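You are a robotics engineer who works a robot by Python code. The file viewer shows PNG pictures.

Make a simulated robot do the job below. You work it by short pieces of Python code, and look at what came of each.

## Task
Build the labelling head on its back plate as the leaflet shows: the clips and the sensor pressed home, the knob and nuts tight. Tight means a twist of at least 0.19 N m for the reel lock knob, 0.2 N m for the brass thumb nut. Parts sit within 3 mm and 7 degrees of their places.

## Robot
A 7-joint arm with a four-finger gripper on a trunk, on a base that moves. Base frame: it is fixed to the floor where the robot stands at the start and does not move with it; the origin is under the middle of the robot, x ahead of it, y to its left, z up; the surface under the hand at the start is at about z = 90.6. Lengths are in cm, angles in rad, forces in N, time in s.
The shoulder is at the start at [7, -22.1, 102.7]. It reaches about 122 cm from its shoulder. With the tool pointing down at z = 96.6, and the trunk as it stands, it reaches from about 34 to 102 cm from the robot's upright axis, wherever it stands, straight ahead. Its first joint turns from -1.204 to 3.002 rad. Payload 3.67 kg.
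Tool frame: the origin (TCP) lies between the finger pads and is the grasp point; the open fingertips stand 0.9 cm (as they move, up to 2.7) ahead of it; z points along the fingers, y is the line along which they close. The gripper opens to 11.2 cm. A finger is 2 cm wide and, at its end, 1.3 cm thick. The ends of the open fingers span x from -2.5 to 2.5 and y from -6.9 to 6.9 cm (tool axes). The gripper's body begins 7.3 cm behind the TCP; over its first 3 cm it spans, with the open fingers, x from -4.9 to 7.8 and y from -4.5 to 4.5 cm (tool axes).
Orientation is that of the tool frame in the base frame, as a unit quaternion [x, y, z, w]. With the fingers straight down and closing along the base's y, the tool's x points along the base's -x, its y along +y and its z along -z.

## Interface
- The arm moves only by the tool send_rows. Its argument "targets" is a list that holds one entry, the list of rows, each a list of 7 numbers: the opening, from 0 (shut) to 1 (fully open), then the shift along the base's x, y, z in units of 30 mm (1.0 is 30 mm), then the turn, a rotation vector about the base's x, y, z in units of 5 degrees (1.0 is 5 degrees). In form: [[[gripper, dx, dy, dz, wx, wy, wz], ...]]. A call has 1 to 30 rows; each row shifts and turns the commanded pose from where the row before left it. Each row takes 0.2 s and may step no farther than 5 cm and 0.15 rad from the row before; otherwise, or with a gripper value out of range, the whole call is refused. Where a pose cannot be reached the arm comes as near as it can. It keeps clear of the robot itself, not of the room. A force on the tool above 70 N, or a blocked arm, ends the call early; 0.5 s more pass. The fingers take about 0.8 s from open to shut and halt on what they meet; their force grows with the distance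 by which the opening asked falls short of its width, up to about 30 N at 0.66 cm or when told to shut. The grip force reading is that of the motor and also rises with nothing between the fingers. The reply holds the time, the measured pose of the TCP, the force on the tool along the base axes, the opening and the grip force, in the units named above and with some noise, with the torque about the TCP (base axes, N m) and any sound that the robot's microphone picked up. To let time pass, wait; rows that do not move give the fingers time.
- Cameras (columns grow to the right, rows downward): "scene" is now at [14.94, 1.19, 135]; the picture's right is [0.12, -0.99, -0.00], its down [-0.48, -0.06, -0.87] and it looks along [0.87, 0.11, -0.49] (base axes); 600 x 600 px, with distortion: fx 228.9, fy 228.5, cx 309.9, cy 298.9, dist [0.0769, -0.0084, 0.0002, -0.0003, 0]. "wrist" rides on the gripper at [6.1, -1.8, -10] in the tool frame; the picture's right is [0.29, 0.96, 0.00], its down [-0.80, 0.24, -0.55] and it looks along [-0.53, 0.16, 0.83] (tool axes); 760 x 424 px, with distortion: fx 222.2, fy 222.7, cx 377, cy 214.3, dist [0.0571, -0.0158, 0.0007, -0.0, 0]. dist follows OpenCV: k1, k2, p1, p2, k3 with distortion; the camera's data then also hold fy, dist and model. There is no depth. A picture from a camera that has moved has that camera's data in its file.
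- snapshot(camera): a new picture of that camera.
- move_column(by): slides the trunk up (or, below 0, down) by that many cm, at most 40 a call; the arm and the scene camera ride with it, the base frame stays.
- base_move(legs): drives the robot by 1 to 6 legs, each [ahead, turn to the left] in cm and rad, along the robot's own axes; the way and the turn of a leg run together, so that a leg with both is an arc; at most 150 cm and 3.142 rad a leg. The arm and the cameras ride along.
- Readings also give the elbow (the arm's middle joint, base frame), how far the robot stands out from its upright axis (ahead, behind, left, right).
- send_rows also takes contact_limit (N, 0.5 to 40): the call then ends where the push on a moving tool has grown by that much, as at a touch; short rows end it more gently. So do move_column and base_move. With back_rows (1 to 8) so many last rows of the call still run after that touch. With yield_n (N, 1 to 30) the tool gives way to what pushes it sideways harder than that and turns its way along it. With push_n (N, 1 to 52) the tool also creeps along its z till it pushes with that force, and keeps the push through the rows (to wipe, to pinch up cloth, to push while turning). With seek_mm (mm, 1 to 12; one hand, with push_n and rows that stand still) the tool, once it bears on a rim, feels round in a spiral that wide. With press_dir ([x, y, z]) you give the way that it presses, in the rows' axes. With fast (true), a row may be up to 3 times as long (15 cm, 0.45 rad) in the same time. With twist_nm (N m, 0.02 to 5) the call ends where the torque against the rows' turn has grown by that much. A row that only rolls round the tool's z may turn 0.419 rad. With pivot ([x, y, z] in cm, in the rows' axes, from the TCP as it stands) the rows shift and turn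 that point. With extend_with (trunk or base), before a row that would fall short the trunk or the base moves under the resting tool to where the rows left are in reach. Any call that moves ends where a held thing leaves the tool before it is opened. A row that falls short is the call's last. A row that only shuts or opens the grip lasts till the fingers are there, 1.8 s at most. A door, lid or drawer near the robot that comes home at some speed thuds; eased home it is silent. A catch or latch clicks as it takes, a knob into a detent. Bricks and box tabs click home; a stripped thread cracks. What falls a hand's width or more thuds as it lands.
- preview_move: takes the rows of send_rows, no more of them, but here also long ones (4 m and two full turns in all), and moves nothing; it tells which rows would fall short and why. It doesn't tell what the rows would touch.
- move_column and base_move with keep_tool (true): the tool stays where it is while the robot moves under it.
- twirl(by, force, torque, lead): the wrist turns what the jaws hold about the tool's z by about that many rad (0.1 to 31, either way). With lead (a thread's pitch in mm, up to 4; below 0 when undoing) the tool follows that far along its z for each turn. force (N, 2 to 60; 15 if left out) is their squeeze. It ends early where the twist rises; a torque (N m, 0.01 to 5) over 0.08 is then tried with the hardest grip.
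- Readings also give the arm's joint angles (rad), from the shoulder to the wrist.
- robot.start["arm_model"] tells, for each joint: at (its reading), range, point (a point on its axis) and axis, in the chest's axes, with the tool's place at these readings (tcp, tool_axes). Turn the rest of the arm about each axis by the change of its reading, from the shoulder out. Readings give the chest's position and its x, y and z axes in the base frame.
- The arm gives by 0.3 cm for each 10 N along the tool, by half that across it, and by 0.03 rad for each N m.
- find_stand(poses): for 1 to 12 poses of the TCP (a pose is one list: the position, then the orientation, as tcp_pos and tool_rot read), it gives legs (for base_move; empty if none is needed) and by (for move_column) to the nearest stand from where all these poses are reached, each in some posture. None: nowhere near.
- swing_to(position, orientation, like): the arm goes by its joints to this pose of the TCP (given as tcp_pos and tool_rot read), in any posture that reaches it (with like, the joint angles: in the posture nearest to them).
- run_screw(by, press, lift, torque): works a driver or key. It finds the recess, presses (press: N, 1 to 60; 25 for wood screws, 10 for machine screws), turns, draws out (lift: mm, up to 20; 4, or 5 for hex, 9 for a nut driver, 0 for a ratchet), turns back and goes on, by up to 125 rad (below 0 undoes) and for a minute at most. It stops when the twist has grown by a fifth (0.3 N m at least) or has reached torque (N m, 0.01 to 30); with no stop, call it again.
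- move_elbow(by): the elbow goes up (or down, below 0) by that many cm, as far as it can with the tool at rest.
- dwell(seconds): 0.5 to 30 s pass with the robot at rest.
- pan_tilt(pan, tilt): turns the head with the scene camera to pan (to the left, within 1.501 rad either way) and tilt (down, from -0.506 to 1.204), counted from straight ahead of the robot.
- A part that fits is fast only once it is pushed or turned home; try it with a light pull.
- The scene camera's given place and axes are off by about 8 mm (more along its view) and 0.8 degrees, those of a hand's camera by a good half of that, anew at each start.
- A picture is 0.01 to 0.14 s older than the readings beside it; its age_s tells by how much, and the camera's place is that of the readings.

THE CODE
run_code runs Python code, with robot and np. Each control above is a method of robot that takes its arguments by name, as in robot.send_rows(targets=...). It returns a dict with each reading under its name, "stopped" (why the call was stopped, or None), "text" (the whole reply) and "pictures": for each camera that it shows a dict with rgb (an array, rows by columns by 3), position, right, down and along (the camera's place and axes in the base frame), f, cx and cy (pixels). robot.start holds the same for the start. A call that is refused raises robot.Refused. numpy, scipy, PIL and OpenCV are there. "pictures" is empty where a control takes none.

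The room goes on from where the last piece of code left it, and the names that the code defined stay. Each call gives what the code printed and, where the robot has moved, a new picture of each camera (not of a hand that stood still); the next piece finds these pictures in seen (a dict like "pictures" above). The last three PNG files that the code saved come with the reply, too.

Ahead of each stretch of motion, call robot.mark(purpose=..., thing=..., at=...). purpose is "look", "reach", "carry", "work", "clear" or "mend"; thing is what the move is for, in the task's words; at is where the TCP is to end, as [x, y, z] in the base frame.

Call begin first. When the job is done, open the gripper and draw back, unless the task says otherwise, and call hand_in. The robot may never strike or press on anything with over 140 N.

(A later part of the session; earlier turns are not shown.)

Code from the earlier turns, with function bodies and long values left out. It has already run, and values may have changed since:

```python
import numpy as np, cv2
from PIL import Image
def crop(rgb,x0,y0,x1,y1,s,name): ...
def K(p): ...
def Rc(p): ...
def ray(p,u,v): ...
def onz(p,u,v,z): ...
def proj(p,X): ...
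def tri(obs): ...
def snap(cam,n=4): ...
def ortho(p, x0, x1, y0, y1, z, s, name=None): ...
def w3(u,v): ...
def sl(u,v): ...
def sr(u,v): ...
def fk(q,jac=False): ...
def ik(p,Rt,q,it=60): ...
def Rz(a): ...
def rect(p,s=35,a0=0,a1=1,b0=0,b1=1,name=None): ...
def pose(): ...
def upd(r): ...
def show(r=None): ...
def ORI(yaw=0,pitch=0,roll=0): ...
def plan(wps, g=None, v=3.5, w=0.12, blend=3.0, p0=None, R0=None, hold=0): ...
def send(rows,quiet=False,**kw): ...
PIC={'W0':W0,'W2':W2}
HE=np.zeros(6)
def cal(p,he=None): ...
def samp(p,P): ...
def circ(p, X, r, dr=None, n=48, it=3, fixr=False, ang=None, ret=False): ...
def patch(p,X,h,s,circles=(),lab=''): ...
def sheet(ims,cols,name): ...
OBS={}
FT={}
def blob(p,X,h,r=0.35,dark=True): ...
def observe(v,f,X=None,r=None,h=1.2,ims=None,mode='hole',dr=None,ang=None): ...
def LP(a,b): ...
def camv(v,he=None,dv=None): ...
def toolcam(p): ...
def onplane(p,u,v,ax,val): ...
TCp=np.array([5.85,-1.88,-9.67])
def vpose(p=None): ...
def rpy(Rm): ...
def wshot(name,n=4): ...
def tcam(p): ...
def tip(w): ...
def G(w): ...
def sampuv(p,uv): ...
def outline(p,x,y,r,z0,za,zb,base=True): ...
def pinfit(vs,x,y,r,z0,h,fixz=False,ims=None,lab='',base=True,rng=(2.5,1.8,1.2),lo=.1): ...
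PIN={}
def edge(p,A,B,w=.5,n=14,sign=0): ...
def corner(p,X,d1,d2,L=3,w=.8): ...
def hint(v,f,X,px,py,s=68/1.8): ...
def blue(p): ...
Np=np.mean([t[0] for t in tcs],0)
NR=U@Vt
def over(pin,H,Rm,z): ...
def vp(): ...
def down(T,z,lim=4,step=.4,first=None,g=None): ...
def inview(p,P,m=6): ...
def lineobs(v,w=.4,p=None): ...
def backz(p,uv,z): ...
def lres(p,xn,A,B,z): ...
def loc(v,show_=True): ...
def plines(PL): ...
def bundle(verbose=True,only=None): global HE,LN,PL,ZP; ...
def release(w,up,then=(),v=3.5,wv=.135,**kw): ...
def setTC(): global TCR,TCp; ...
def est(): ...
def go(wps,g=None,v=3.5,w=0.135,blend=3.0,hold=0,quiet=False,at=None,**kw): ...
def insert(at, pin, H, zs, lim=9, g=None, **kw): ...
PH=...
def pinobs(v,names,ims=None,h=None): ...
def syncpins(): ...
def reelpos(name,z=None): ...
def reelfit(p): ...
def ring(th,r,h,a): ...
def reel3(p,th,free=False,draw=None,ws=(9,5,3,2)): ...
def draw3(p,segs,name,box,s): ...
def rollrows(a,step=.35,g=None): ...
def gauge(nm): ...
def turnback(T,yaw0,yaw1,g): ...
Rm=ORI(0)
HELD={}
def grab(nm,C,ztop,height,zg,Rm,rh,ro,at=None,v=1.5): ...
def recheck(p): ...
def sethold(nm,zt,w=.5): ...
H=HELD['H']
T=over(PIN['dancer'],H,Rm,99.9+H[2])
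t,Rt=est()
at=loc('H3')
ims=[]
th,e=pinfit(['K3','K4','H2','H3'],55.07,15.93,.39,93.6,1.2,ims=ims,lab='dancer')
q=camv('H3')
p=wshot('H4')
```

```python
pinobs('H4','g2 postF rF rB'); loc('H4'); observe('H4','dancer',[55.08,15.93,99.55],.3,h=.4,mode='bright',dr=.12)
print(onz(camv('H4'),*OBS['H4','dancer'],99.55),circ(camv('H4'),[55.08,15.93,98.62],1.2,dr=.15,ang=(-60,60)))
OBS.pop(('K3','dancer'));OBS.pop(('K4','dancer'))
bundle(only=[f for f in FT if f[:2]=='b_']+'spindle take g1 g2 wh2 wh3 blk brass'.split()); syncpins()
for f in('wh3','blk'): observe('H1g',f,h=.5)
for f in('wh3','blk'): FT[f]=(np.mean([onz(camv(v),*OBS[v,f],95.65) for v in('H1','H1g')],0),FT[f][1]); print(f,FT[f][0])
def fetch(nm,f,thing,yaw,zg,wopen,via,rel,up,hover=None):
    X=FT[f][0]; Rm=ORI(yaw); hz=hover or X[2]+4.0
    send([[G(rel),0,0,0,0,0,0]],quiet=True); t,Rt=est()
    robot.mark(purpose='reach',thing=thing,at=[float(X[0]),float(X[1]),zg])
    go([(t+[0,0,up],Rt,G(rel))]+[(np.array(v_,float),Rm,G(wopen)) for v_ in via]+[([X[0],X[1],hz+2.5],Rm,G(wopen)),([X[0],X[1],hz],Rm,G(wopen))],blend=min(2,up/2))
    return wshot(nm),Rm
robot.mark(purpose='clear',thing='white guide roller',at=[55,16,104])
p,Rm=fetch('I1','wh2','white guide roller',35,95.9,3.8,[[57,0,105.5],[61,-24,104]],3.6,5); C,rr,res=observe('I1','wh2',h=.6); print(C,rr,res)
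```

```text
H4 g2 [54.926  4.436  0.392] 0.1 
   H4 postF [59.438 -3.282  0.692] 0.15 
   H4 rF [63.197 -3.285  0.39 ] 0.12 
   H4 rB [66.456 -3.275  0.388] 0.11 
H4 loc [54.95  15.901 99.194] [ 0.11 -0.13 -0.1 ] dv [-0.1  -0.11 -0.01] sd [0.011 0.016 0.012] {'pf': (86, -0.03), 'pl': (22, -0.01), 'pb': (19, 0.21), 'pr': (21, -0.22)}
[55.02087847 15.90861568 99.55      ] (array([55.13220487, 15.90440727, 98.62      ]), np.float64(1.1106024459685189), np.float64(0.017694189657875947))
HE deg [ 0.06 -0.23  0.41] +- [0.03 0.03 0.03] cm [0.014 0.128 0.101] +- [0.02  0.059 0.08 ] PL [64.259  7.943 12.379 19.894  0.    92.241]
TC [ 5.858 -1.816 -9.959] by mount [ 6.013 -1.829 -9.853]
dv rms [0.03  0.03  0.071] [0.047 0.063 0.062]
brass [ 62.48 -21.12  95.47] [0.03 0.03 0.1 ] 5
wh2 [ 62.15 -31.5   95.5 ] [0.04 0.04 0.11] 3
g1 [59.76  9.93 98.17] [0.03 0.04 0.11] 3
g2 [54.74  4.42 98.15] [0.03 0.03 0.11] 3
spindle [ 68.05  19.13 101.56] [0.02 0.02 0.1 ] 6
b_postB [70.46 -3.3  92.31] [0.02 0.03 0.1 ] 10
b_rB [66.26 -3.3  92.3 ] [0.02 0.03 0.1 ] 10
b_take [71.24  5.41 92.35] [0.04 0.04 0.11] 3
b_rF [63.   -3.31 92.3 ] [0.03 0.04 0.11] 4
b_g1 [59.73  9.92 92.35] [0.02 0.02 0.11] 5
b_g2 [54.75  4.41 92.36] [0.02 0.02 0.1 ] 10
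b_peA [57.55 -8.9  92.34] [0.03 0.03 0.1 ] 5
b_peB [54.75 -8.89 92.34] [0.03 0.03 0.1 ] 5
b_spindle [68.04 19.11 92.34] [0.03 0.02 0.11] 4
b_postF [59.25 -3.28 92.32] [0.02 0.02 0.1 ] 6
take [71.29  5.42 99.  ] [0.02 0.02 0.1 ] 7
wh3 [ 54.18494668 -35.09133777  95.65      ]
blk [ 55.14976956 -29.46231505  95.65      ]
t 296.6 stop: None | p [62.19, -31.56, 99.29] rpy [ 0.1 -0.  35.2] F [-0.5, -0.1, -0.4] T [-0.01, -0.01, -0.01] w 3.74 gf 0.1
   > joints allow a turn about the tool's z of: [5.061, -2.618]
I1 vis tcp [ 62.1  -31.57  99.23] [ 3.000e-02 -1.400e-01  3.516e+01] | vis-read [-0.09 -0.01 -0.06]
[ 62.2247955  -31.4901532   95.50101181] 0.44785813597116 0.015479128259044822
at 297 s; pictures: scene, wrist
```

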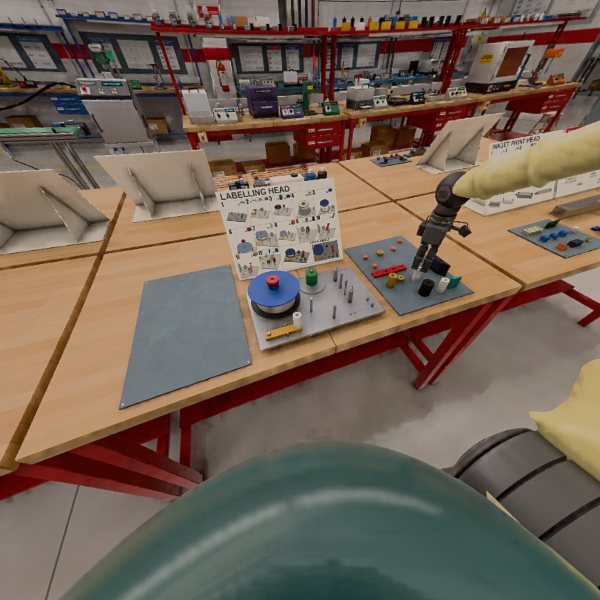

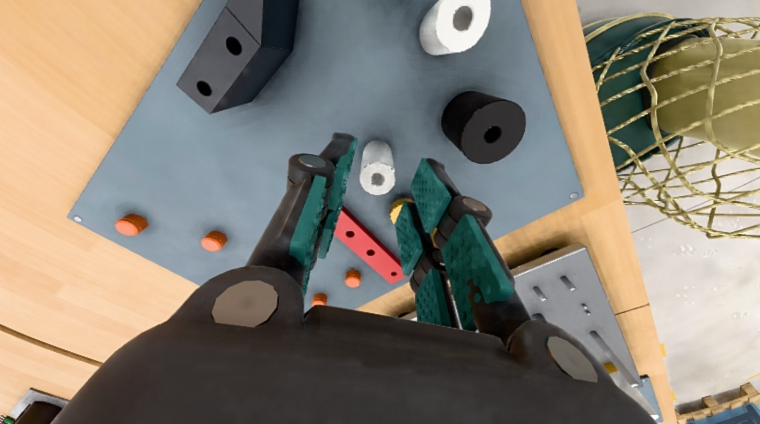

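```python
def est():
    t,Rt=vpose(); t2,R2=pose(); return (t+t2+Rt@(Np+NR@HE[3:]-TCp))/2,Rt
def ZB(): return float(np.mean([FT[f][0][2] for f in('b_postB','b_g2','b_g1','b_peA','b_postF','b_rB')]))
def pinobs(v,names,ims=None,h=None,quiet=True):
    z0=ZB(); bad=[]
    for nm in names.split():
        x,y,r_=PIN[nm][:3]; q=camv(v)
        if not inview(q,np.array([[x,y,z0],[x,y,z0+(h or PH[nm])]]),12).all(): bad.append(nm+'(out)'); continue
        th,e=pinfit([v],x,y,r_,z0,h or PH[nm],fixz=True,ims=ims,lab=nm)
        ok=e<.22 and abs(th[2]-r_)<.04 and np.hypot(th[0]-x,th[1]-y)<.35
        if ok:
            OBS[v,'b_'+nm]=proj(camv(v),[th[0],th[1],z0])[0]
            if 'b_'+nm not in FT: FT['b_'+nm]=(np.array([th[0],th[1],z0]),0)
        else: bad.append(nm)
    if bad: print('  not used:',bad)
for nm,r_ in(('g1',.39),('g2',.39),('rB',.39),('rF',.39),('postB',.685),('postF',.685),('peA',.29),('peB',.29)): PIN[nm][2]=r_
ZR=FT['wh2'][0][2]
for f in('wh3','blk'):
    observe('I1',f,h=.6)
    FT[f]=(np.mean([onz(camv(v),*OBS[v,f],ZR) for v in('H1','H1g')],0),FT[f][1]); print(f,FT[f][0])
def anchor(v,fs):
    for f in fs.split():
        try: observe(v,f,h=.5,mode='edge' if f[:2]=='cl' else 'hole')
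        except Exception as e: print(f,e)
anchor('I1','pe1 pe2 br2 br3'); at=loc('I1'); C=onz(camv('I1'),*OBS['I1','wh2'],ZR)
grab('I1',C,ZR,5.0,ZR+.3,Rm,.44,1.15,at=at)
anchor('I1g','pe1 pe2 blk'); t,Rt=loc('I1g'); sethold('I1g',t[2]-ZR)
def carry(nm,pin,ztop,thing,zend,via,Rm,lift=7,pins='',clear=.55):
    H=HELD['H']; T=over(pin,H,Rm,ztop+clear+H[2]); t,Rt=est()
    robot.mark(purpose='carry',thing=thing,at=[float(pin[0]),float(pin[1]),float(zend+H[2])])
    go([(t+[0,0,lift],Rt)]+[(np.array(v_,float)+[0,0,H[2]],Rm) for v_ in via]+[(T+[0,0,1.5],Rm),(T,Rm)],blend=2,hold=1)
    p=wshot(nm); pinobs(nm,pins); at=loc(nm); recheck(p); return at
at=carry('I2',PIN['g1'],FT['g1'][0][2],'white guide roller',ZB(),[[61,-18,101.5],[60,2,101.5]],Rm,pins='g2 postF rF rB postB')
```

```text
wh3 [ 54.23951385 -35.23368229  95.50101181]
blk [ 55.21641296 -29.534273    95.50101181]
I1 loc [ 62.04  -31.559  99.19 ] [ 0.04 -0.18 35.07] dv [-0.06  0.01 -0.04] sd [0.01  0.009 0.015] {'pf': (97, -0.04)}
t 299.0 stop: None | p [62.33, -31.52, 96.08] rpy [-0.   0.3 35.2] F [-0.4, 0.7, 0.2] T [0.02, 0.05, 0.02] w 1.99 gf 29.9
   > mean force: [-0.1, 0.01, -0.19]
   > joints allow a turn about the tool's z of: [5.061, -2.618]
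I1g vis tcp [ 62.15 -31.57  95.73] [-0.11  0.28 35.13] | vis-read [-0.18 -0.05 -0.35]
  in hand: hole (array([-0.1058259 , -0.04347417,  0.32504381]), np.float64(0.45345239166636747), np.float64(0.016214437162136303)) outer (array([-0.18708814, -0.06745027,  0.32504381]), np.float64(1.256659174608275), np.float64(0.02521775559649475))
  H [-0.13  -0.034  5.325]
I1g loc [ 62.146 -31.581  95.753] [-0.05  0.27 35.15] dv [ 0.   -0.01  0.02] sd [0.009 0.008 0.013] {'pf': (82, 0.02)}
  top [-0.059 -0.057  0.245] H [-0.084 -0.048  5.245]
t 302.8 stop: None | p [59.62, 10.23, 104.1] rpy [-0.1  0.  34.7] F [-0.5, -0.3, -0.2] T [0.02, 0.0, 0.0] w 1.99 gf 29.6
   > joints allow a turn about the tool's z of: [3.142, -3.491]
I2 vis tcp [ 59.5   10.1  103.85] [-1.900e-01  2.000e-02  3.476e+01] | vis-read [-0.12 -0.13 -0.25]
  not used: ['postF(out)']
I2 loc [ 59.479  10.078 104.001] [-2.100e-01 -1.000e-02  3.468e+01] dv [-0.02 -0.02  0.15] sd [0.016 0.017 0.024] {'pf': (65, 0.02), 'pb': (47, 0.12), 'pr': (12, 0.02)}
  shift in hand [0.036 0.017 0.   ] 0.417
at 303 s; pictures: scene, wrist
```

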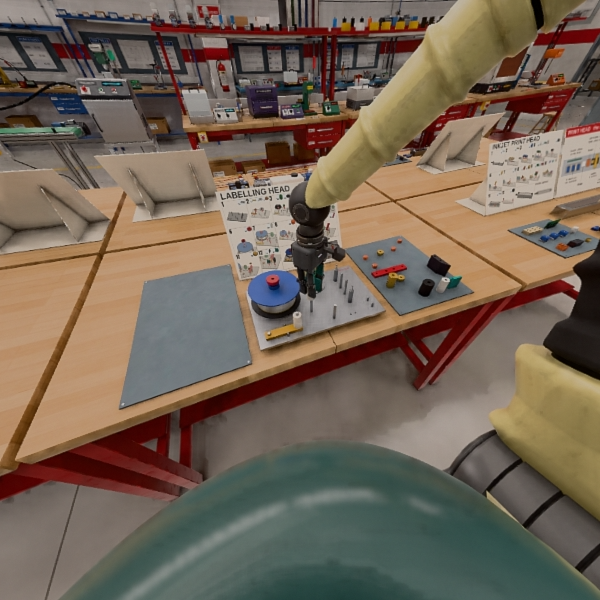

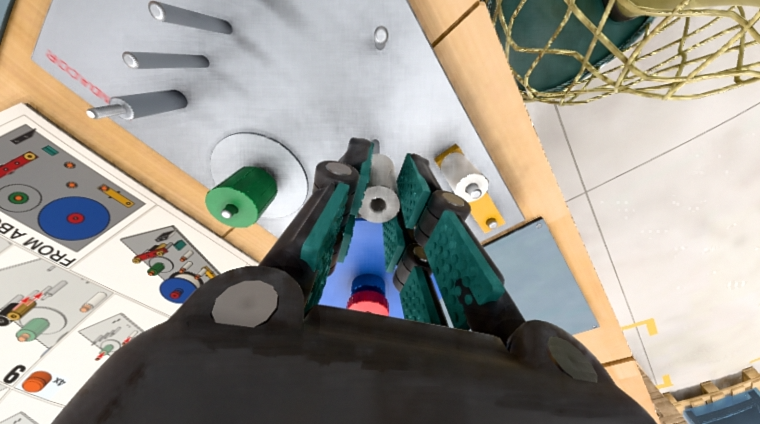

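```python
ims=[]
for v in('H1g','H2','I1g','I2'):
    t=tcam(PIC[v]); z=.52 if v[0]=='H' else .25; a=circ(t,[-.07,-.03,z],.465,dr=.1,fixr=True); b=circ(t,[-.07,-.03,z],1.2,dr=.12,fixr=True,ang=(120,240)); print(v,a,b); ims.append(patch(t,[0,0,z],1.7,100,[(a[0],a[1]),(b[0],b[1])],v))
sheet(ims,4,'a.png')
```

```text
H1g (array([-0.09257507, -0.00487134,  0.52      ]), 0.465, np.float64(0.009438178436750322)) (array([-0.03123281, -0.02972397,  0.52      ]), 1.2, np.float64(0.009517688438177907))
H2 (array([-0.09718596, -0.00342314,  0.52      ]), 0.465, np.float64(0.008685952368618077)) (array([-0.04096092, -0.05042422,  0.52      ]), 1.2, np.float64(0.014494860011084576))
I1g (array([-0.07475234, -0.04853534,  0.25      ]), 0.465, np.float64(0.017038756004935707)) (array([-0.00955873, -0.01716581,  0.25      ]), 1.2, np.float64(0.014066788212929726))
I2 (array([-0.07409947, -0.05234213,  0.25      ]), 0.465, np.float64(0.03157293181261203)) (array([-0.00514834, -0.03567344,  0.25      ]), 1.2, np.float64(0.009549693509501522))
at 303 s; pictures: a.png
```

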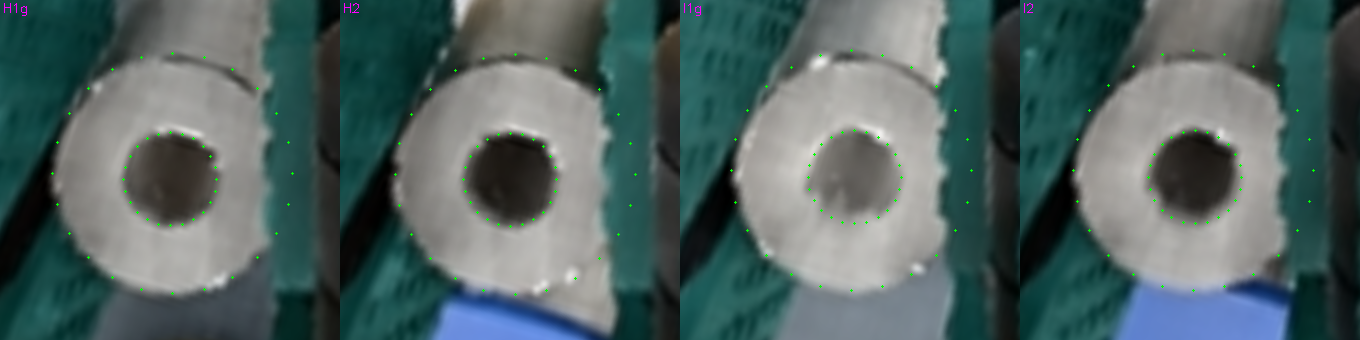

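```python
H=np.array([-.06,-.033,5.25]); zt_=FT['g1'][0][2]
r=insert(at,PIN['g1'],H,[(zt_-.5,.2),(ZB()+.6,.5),(ZB()-.08,.2)],lim=8)
p=wshot('I3')
```

```text
corr [ 0.171 -0.153] under 98.75
t 307.2 stop: None | p [59.8, 10.08, 97.82] rpy [-0.1  0.1 34.7] F [-4.1, 1.7, 2.4] T [0.04, 0.08, -0.01] w 1.99 gf 30.3
   > joints allow a turn about the tool's z of: [3.316, -3.491]
underside now [59.77  9.96 92.45]
I3 vis tcp [59.75  9.94 97.69] [1.000e-02 2.100e-01 3.474e+01] | vis-read [-0.05 -0.14 -0.13]
at 307 s; pictures: scene, wrist
```

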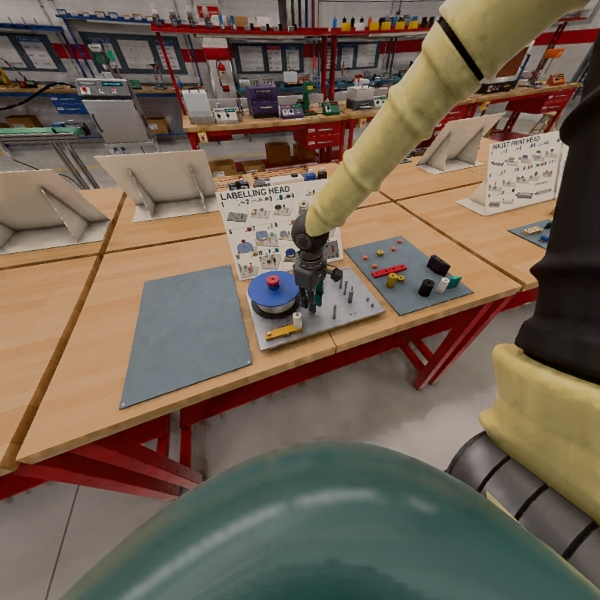

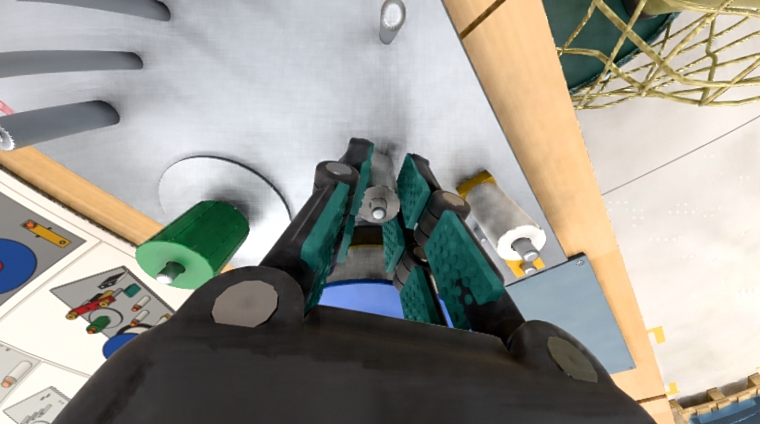

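```python
robot.mark(purpose='clear',thing='white guide roller',at=[59.7,9.9,104])
send([[G(3.5),0,0,0,0,0,0]],quiet=True); t,Rt=est(); X=FT['wh3'][0]; Rm=ORI(90)
robot.mark(purpose='reach',thing='white guide roller',at=[float(X[0]),float(X[1]),95.8])
go([(t+[0,0,6],Rt,G(3.5)),([57,-6,105.5],ORI(50)),([X[0],X[1]+2,103],Rm),([X[0],X[1],99.6],Rm)],g=G(3.5),blend=2)
p=wshot('J1'); C,rr,res=observe('J1','wh3',h=.6); print(C,rr,res); anchor('J1','pe1 pe2 blk'); at=loc('J1')
ortho(camv('J1'),50,70,-47,-30,95.0,60,'a.png'); crop(p['rgb'],280,0,500,140,6,'b.png')
```

```text
t 312.4 stop: None | p [54.44, -35.21, 99.5] rpy [ 0.1 -0.1 90.6] F [-1.3, 0.2, -0.4] T [-0.02, -0.02, -0.02] w 3.49 gf 0.0
   > joints allow a turn about the tool's z of: [6.283, -1.222]
J1 vis tcp [ 54.36 -35.47  99.49] [-8.000e-02 -2.000e-02  9.042e+01] | vis-read [-0.08 -0.26 -0.01]
[ 54.25695949 -35.25397684  95.50101181] 0.46339877904665716 0.019849544254139456
J1 loc [ 54.342 -35.48   99.45 ] [-6.000e-02  0.000e+00  9.038e+01] dv [-0.02 -0.01 -0.04] sd [0.017 0.015 0.028] {'pb': (13, -0.02)}
at 312 s; pictures: scene, wrist, a.png, b.png
```

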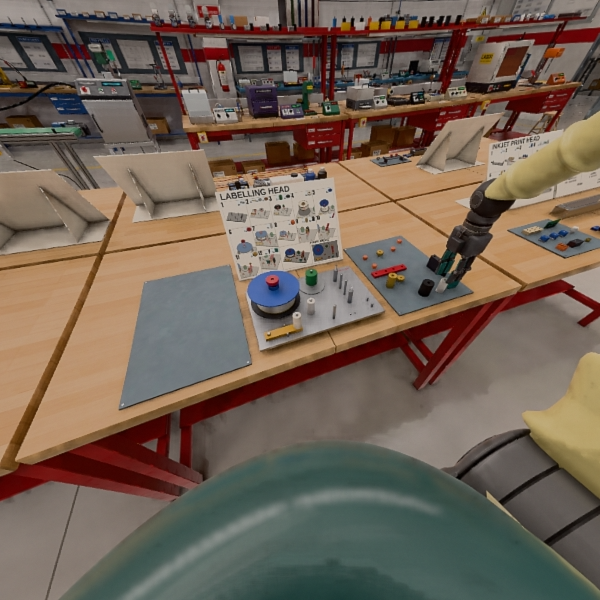

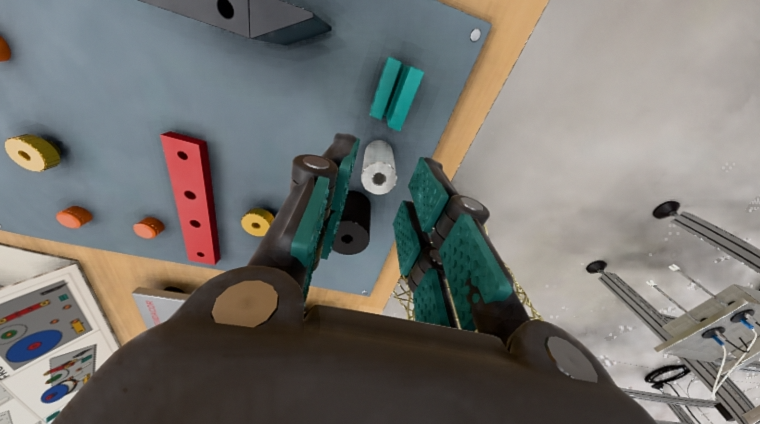

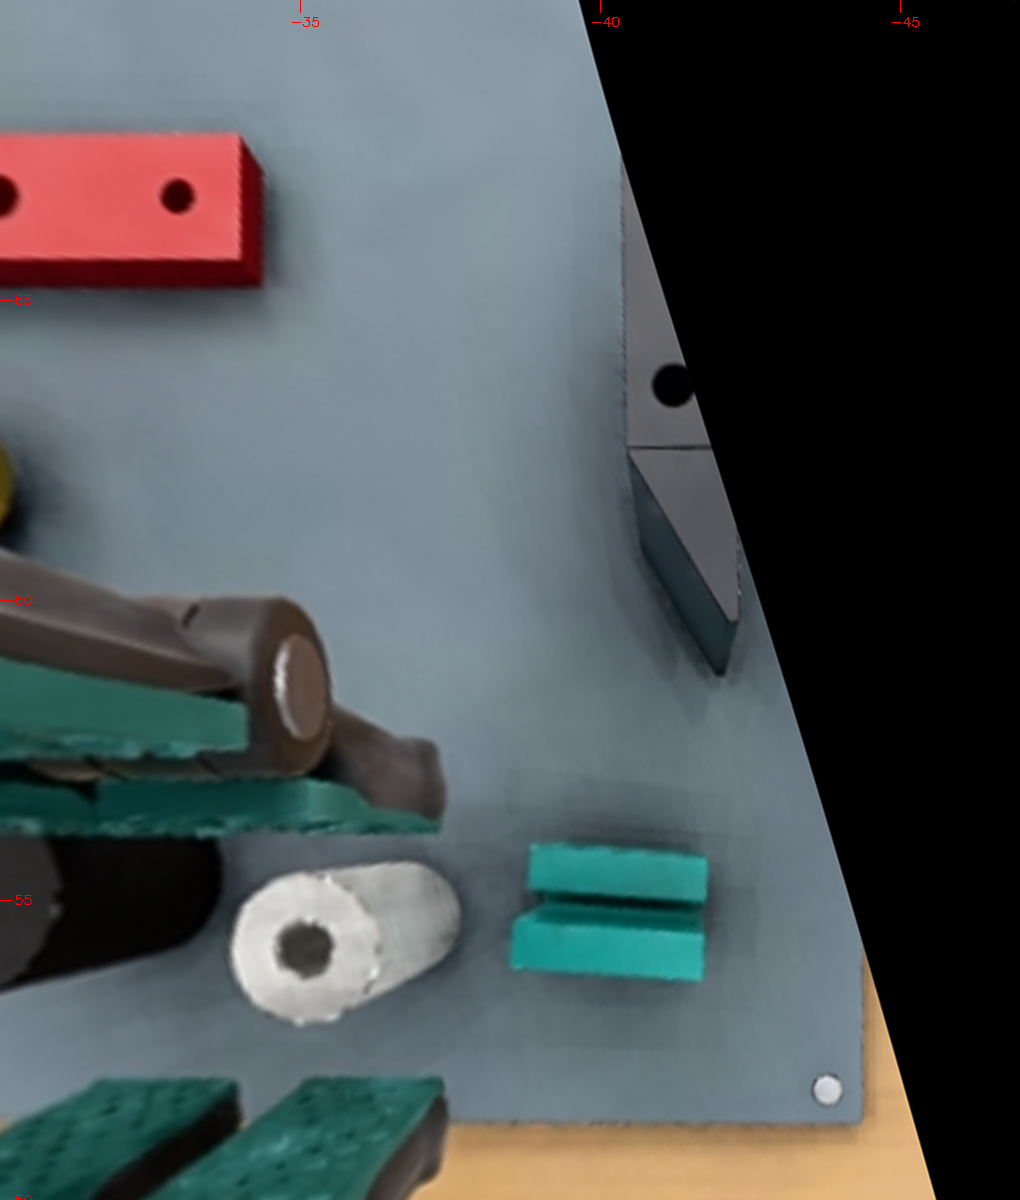

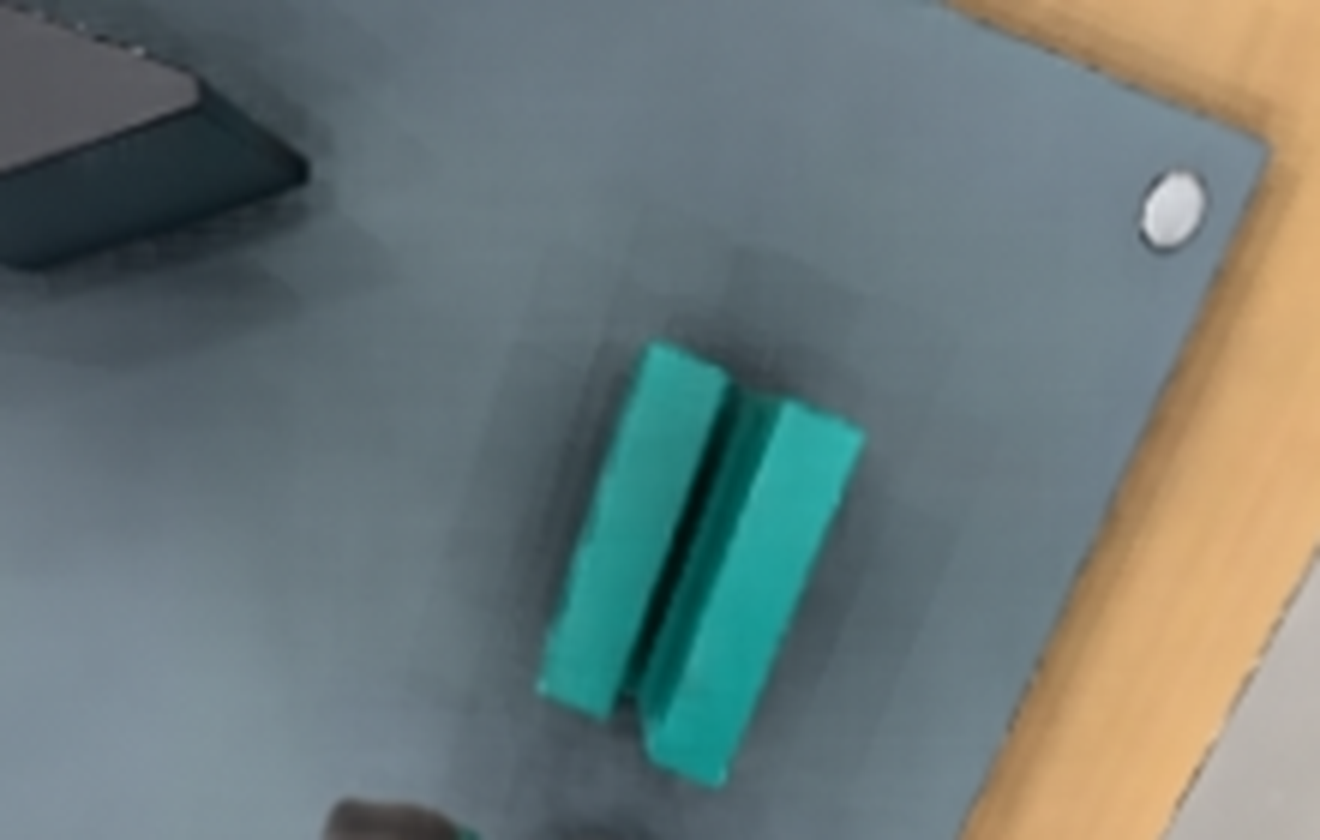

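```python
C=onz(camv('J1'),*OBS['J1','wh3'],ZR)
grab('J1',C,ZR,5.0,ZR+.3,Rm,.45,1.15,at=at)
anchor('J1g','blk br4'); t,Rt=loc('J1g'); sethold('J1g',t[2]-ZR); print(circ(tcam(PIC['J1g']),HELD['top'],1.2,dr=.12,fixr=True,ang=(120,240)))
Rm=ORI(35)
at=carry('J2',PIN['g2'],FT['g2'][0][2],'white guide roller',ZB(),[[54.5,-20,100.8],[54.6,-2,100.8]],Rm,pins='postF rF rB postB peA'); print(circ(tcam(PIC['J2']),HELD['top'],1.2,dr=.12,fixr=True,ang=(120,240)))
```

```text
t 315.1 stop: None | p [54.21, -34.9, 95.98] rpy [-0.1  0.1 90. ] F [-0.3, 0.2, 2.3] T [0.04, 0.05, -0.02] w 1.97 gf 29.7
   > mean force: [-0.03, 0.02, 0.4]
   > joints allow a turn about the tool's z of: [6.283, -1.396]
J1g vis tcp [ 54.21 -35.15  95.91] [-5.000e-02 -1.300e-01  8.998e+01] | vis-read [ 0.   -0.25 -0.07]
  in hand: hole (array([-0.04929404, -0.00321631,  0.32300114]), np.float64(0.4346104821636315), np.float64(0.00936602656062921)) outer (array([ 0.0134608 , -0.00707723,  0.32300114]), np.float64(1.0654773100767425), np.float64(0.021722526545249865))
  H [-3.800e-02  1.000e-03  5.323e+00]
J1g loc [ 54.222 -35.09   95.86 ] [-4.000e-02 -1.400e-01  8.999e+01] dv [ 0.01  0.06 -0.05] sd [0.018 0.026 0.026] {'pb': (7, 0.01)}
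  top [-0.062  0.001  0.346] H [-5.100e-02  5.000e-03  5.346e+00]
(array([-0.07378441, -0.01393985,  0.34578725]), 1.2, np.float64(0.011799262821015066))
t 319.6 stop: None | p [54.75, 4.56, 103.92] rpy [ 0.1  0.1 34.9] F [-0.5, -0.5, -0.8] T [-0.01, -0.01, 0.0] w 1.97 gf 29.9
   > joints allow a turn about the tool's z of: [1.047, -3.316]
J2 vis tcp [ 54.8    4.56 103.89] [ 0.04 -0.05 35.  ] | vis-read [ 0.05  0.   -0.03]
  not used: ['rF', 'rB']
J2 loc [ 54.67    4.47  103.913] [ 5.000e-02 -2.000e-02  3.497e+01] dv [-0.13 -0.09  0.02] sd [0.015 0.02  0.03 ] {'pf': (78, 0.01), 'pb': (40, -0.02), 'pr': (45, -0.02)}
  shift in hand [-0.016 -0.028  0.   ] 0.421
(array([-0.06972521, -0.02358102,  0.34578725]), 1.2, np.float64(0.013462093850942769))
at 320 s; pictures: scene, wrist
```

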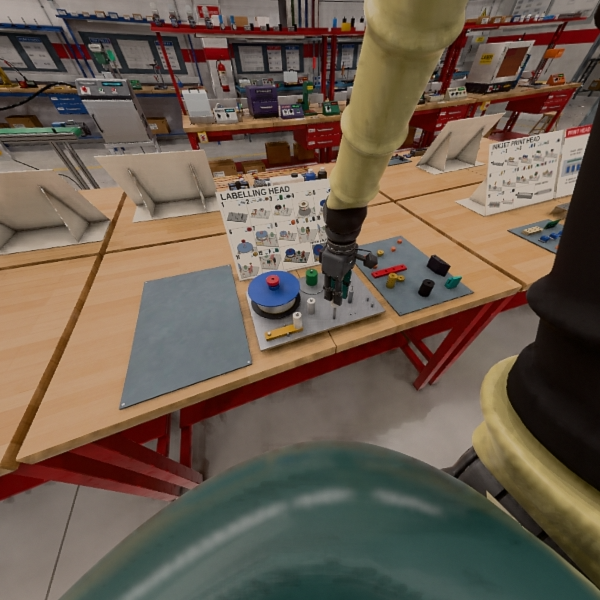

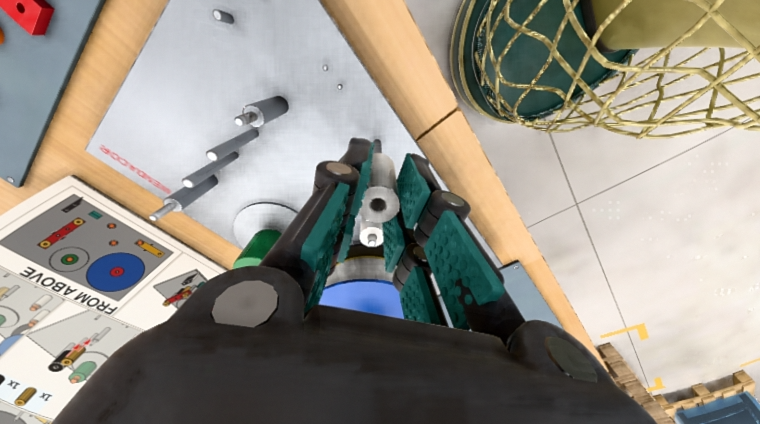

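```python
H=np.array([-.055,-.012,5.345]); zt_=FT['g2'][0][2]
r=insert(at,PIN['g2'],H,[(zt_-.5,.2),(ZB()+.6,.5),(ZB()-.08,.2)],lim=8)
p=wshot('J3'); pinobs('J3','postF peA'); loc('J3'); crop(p['rgb'],280,30,400,130,8,'a.png')
crop(PIC['I1']['rgb'],100,200,240,265,9,'b.png'); crop(PIC['J1']['rgb'],0,120,180,250,7,'c.png')
```

```text
corr [ 0.025 -0.084] under 98.57
t 323.9 stop: None | p [54.9, 4.45, 97.84] rpy [ 0.   0.  34.9] F [-1.0, 0.7, -0.1] T [0.01, 0.01, 0.0] w 1.97 gf 29.9
   > joints allow a turn about the tool's z of: [1.222, -3.491]
underside now [54.76  4.39 92.35]
J3 vis tcp [54.64  4.38 97.65] [-2.000e-02 -5.000e-02  3.499e+01] | vis-read [-0.26 -0.07 -0.19]
  not used: ['peA(out)']
J3 loc [54.683  4.376 97.686] [ 1.000e-02 -6.000e-02  3.497e+01] dv [0.05 0.   0.03] sd [0.01  0.016 0.026] {'pf': (58, 0.0), 'pb': (30, 0.03), 'pr': (38, 0.0)}
at 324 s; pictures: scene, wrist, a.png, b.png, c.png
```

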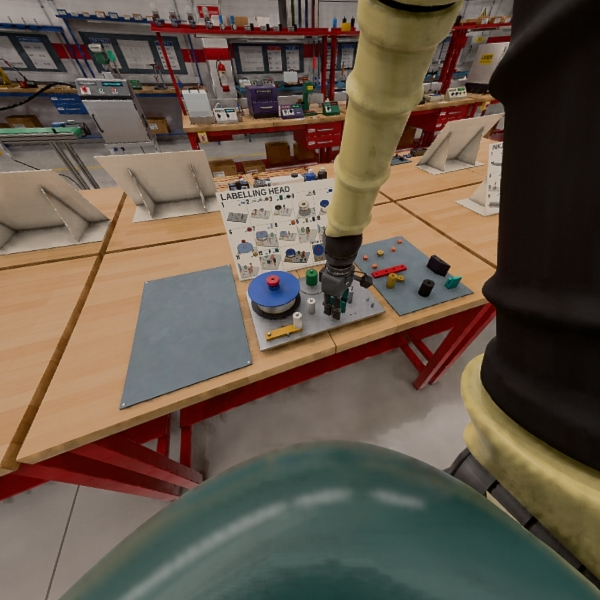

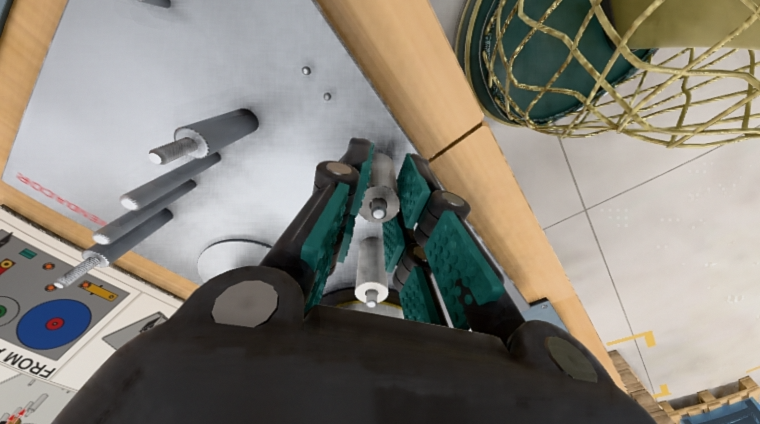

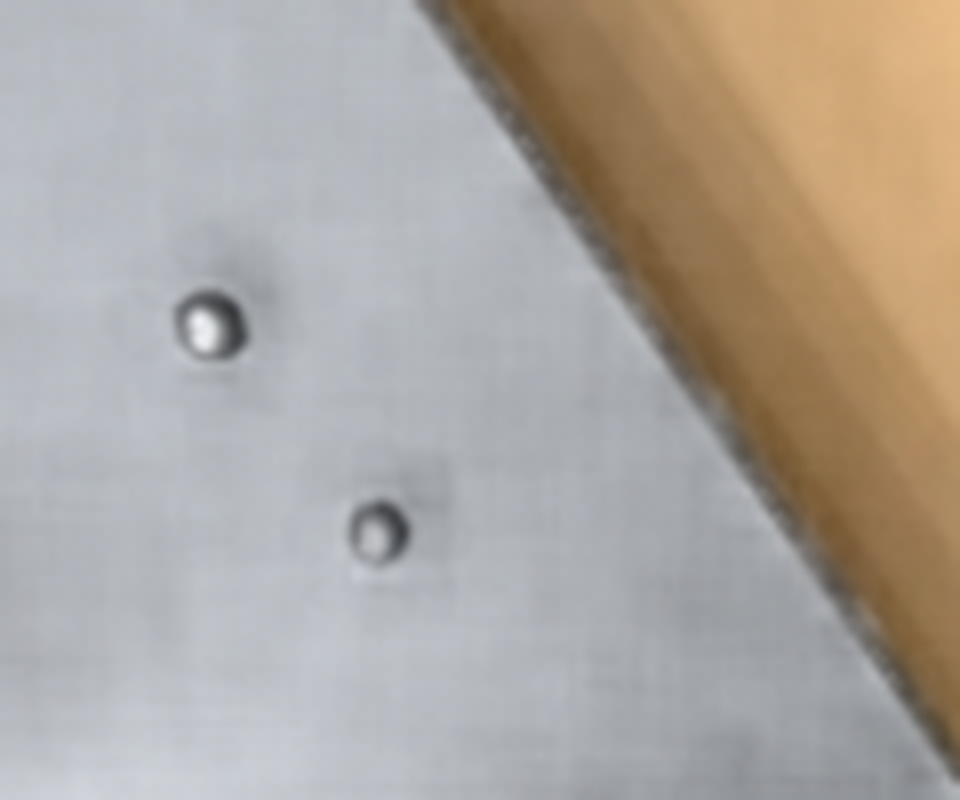

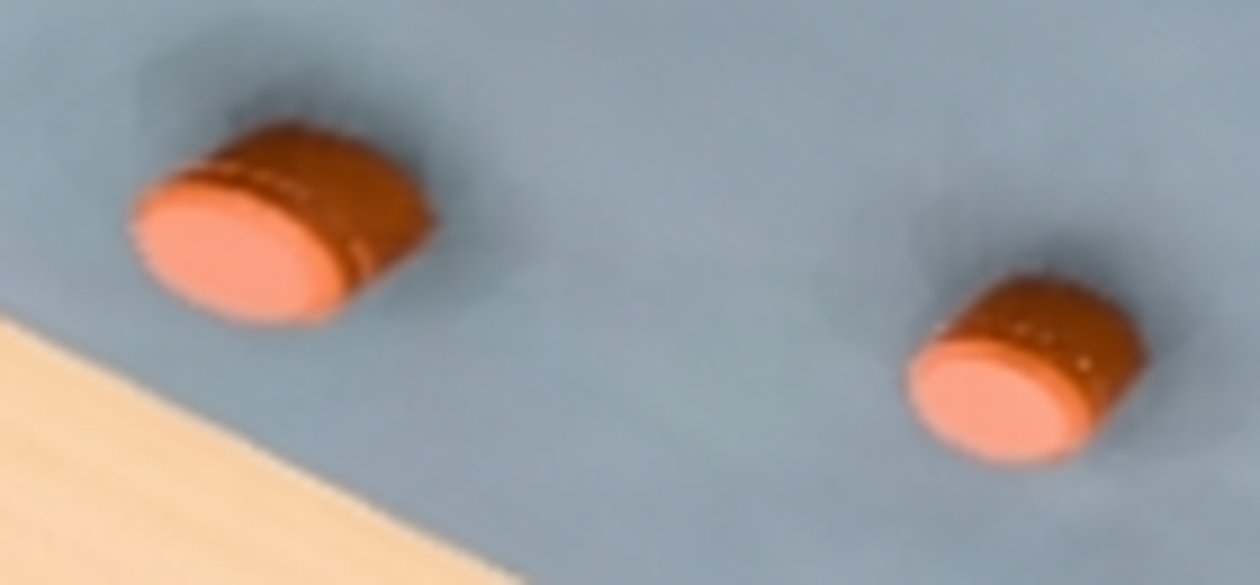

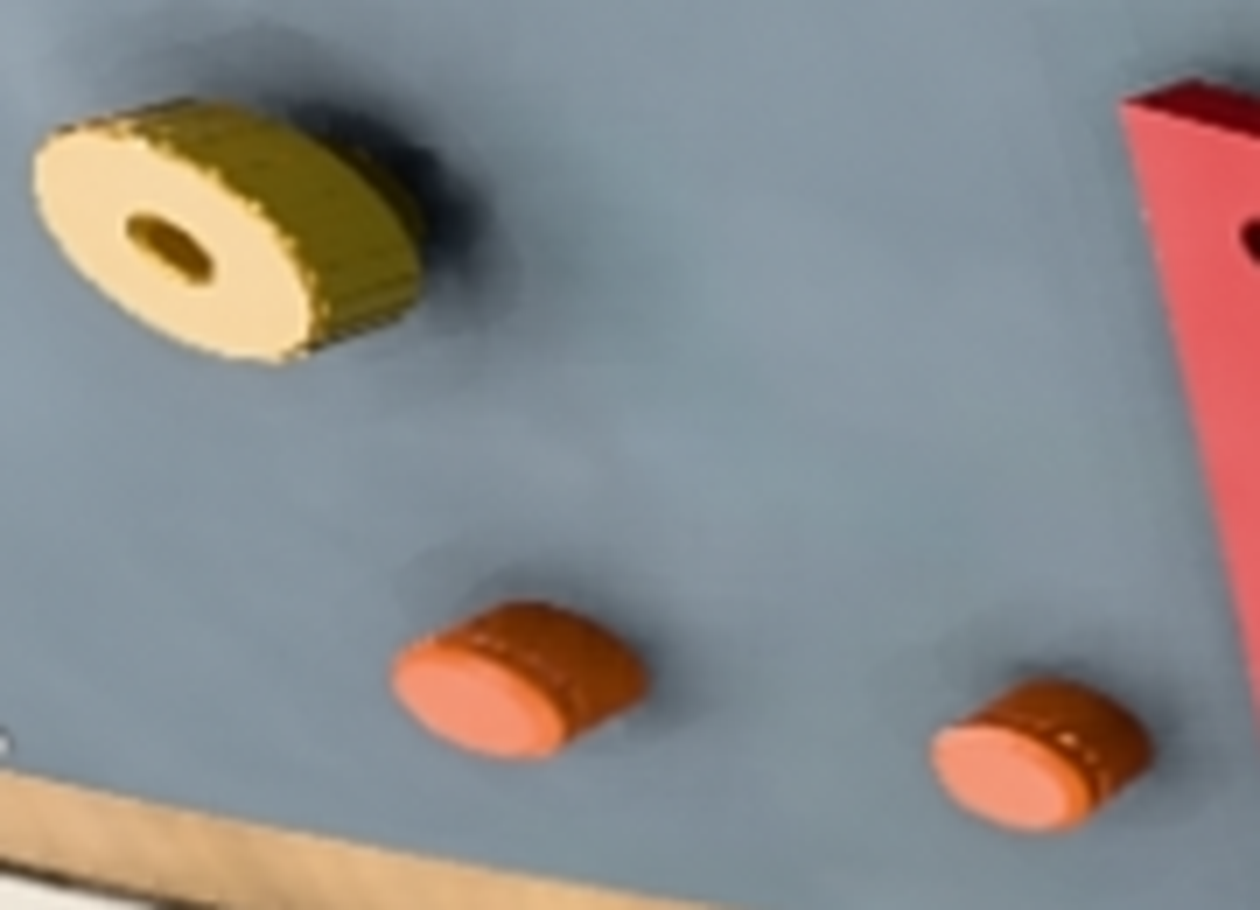

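```python
for f in('sA','sB'): observe('J3',f,r=.12,h=.4,mode='bright',dr=.08)
robot.mark(purpose='clear',thing='white guide roller',at=[54.7,4.4,104])
ZM=ZR-5.0; print(ZM,[ (f,FT[f][0].round(2)) for f in('cl1','cl2','cl3','cl4','nutA','nutB','br1')])
p,Rm=fetch('M1','cl1','orange clip',0,ZM+2.85,3.0,[[66,-12,105]],3.5,6.5,hover=ZM+6.3)
anchor('M1','br1 br2 br3 br4 nutB'); at=loc('M1'); q=camv('M1'); X=FT['cl1'][0]
ims=[]
for f in('cl1',):
    a=circ(q,X,.8,dr=.15); b=circ(q,[X[0],X[1],ZM],.92,dr=.12,ang=(120,240)); print(a,b); ims.append(patch(q,X,1.6,150,[(a[0],a[1])],f))
sheet(ims,2,'a.png')
```

```text
90.50101180923575 [('cl1', array([ 73.74, -21.7 ,  91.68])), ('cl2', array([ 80.01, -21.22,  91.64])), ('cl3', array([ 80.91, -34.91,  91.63])), ('cl4', array([ 84.93, -40.82,  91.61])), ('nutA', array([ 63.46, -25.93,  92.25])), ('nutB', array([ 79.87, -27.92,  92.28])), ('br1', array([ 69.26, -19.64,  91.48]))]
t 328.4 stop: None | p [73.75, -21.54, 96.99] rpy [0.  0.1 0. ] F [0.6, -1.2, 0.6] T [0.01, 0.02, 0.01] w 3.04 gf 0.1
   > joints allow a turn about the tool's z of: [4.189, -3.316]
M1 vis tcp [ 73.75 -21.58  96.75] [ 0.07  0.15 -0.05] | vis-read [ 0.   -0.04 -0.24]
M1 loc [ 73.731 -21.613  96.764] [0.03 0.14 0.  ] dv [-0.02 -0.04  0.01] sd [0.01  0.012 0.025] {'pb': (66, -0.03)}
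(array([ 73.72566128, -21.71317614,  91.67994058]), np.float64(0.8939182515253246), np.float64(0.010386875280755825)) (array([ 73.68003344, -21.72686325,  90.50101181]), np.float64(0.8205356128254319), np.float64(0.00904205173014283))
at 328 s; pictures: scene, wrist, a.png
```

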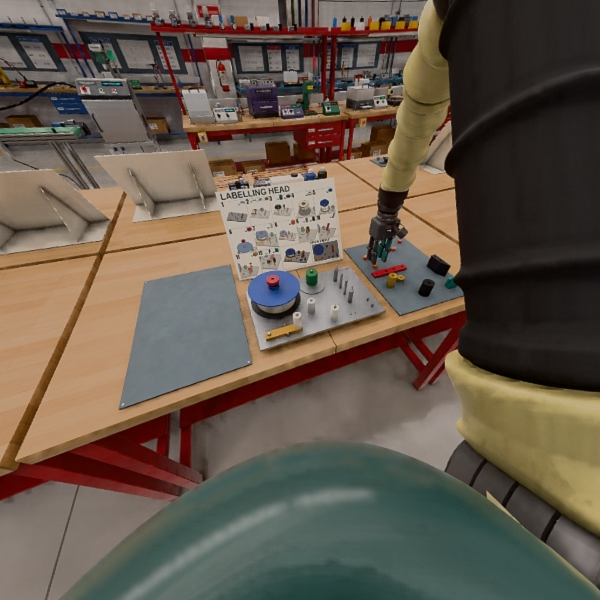

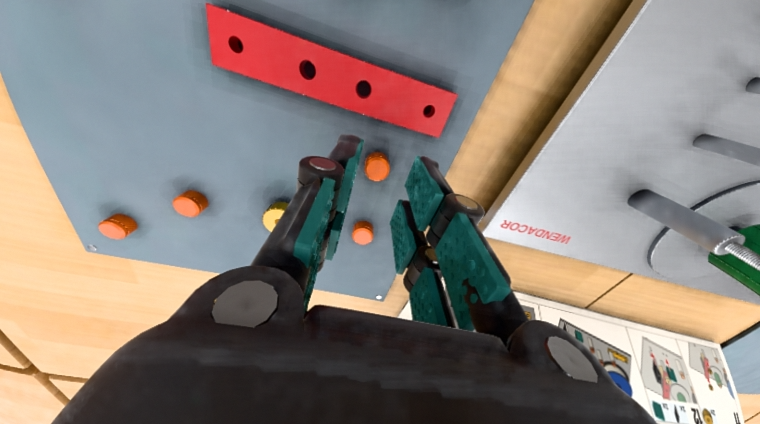

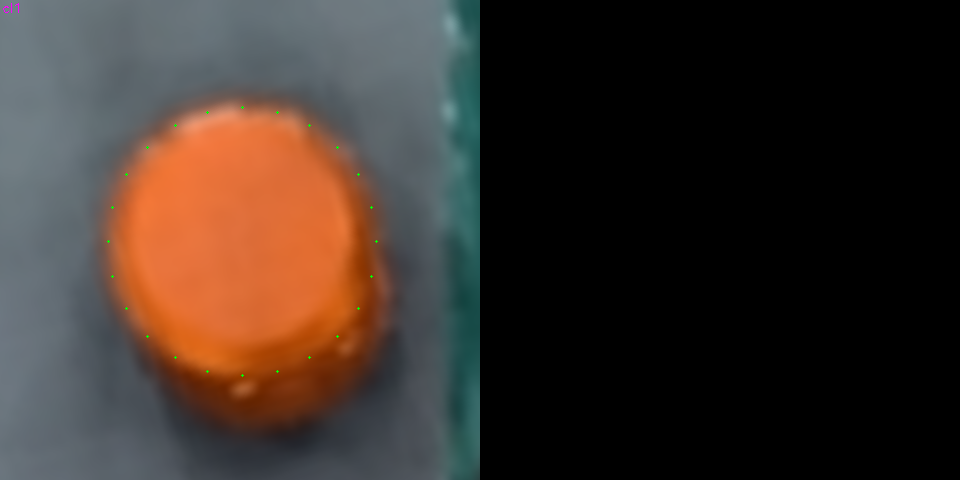

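```python
def clipfit(nm,z):
    t=tcam(PIC[nm]); a=circ(t,[-.06,-.015,z],.88,dr=.13,ang=(130,230),fixr=True); b=circ(t,[-.06,-.015,z+1.18],.88,dr=.13,ang=(-50,50),fixr=True); return a,b
def grabclip(nm,C,Rm,at):
    r=go([([C[0],C[1],ZM+2.92],Rm)],v=1.5,contact_limit=4,at=at,quiet=True); assert not r['stopped']
    send([[0,0,0,0,0,0,0]]); p=wshot(nm+'g'); t,Rt=est(); HELD.update(ax=Rt.T@[0,0,-1]); return t,Rt
t,Rt=grabclip('M1',a[0],Rm,at)
anchor('M1g','br2 br3 br4'); t,Rt=loc('M1g'); zt=t[2]-91.68; a,b=clipfit('M1g',zt); print(zt,a,b)
tq=tcam(PIC['M1g']); Image.fromarray(patch(tq,[0,0,zt],1.8,200,[(a[0],a[1])],'')).save('a.png')
```

```text
t 330.8 stop: None | p [73.89, -21.69, 93.61] rpy [0.  0.2 0. ] F [1.2, -0.6, -1.1] T [0.04, 0.0, -0.01] w 1.51 gf 30.1
   > mean force: [-0.35, 0.01, 0.31]
   > joints allow a turn about the tool's z of: [4.189, -3.316]
M1g vis tcp [ 73.62 -21.66  93.36] [ 0.11  0.25 -0.03] | vis-read [-0.27  0.03 -0.25]
M1g loc [ 73.709 -21.793  93.429] [ 0.08  0.25 -0.01] dv [ 0.09 -0.13  0.07] sd [0.009 0.013 0.023] {'pb': (37, -0.01)}
1.7488294873063808 (array([-0.06278315, -0.01330887,  1.74882949]), 0.88, np.float64(0.006159237569711928)) (array([-0.05223004,  0.0262924 ,  2.92882949]), 0.88, np.float64(0.0065776385677749905))
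at 331 s; pictures: scene, wrist, a.png
```

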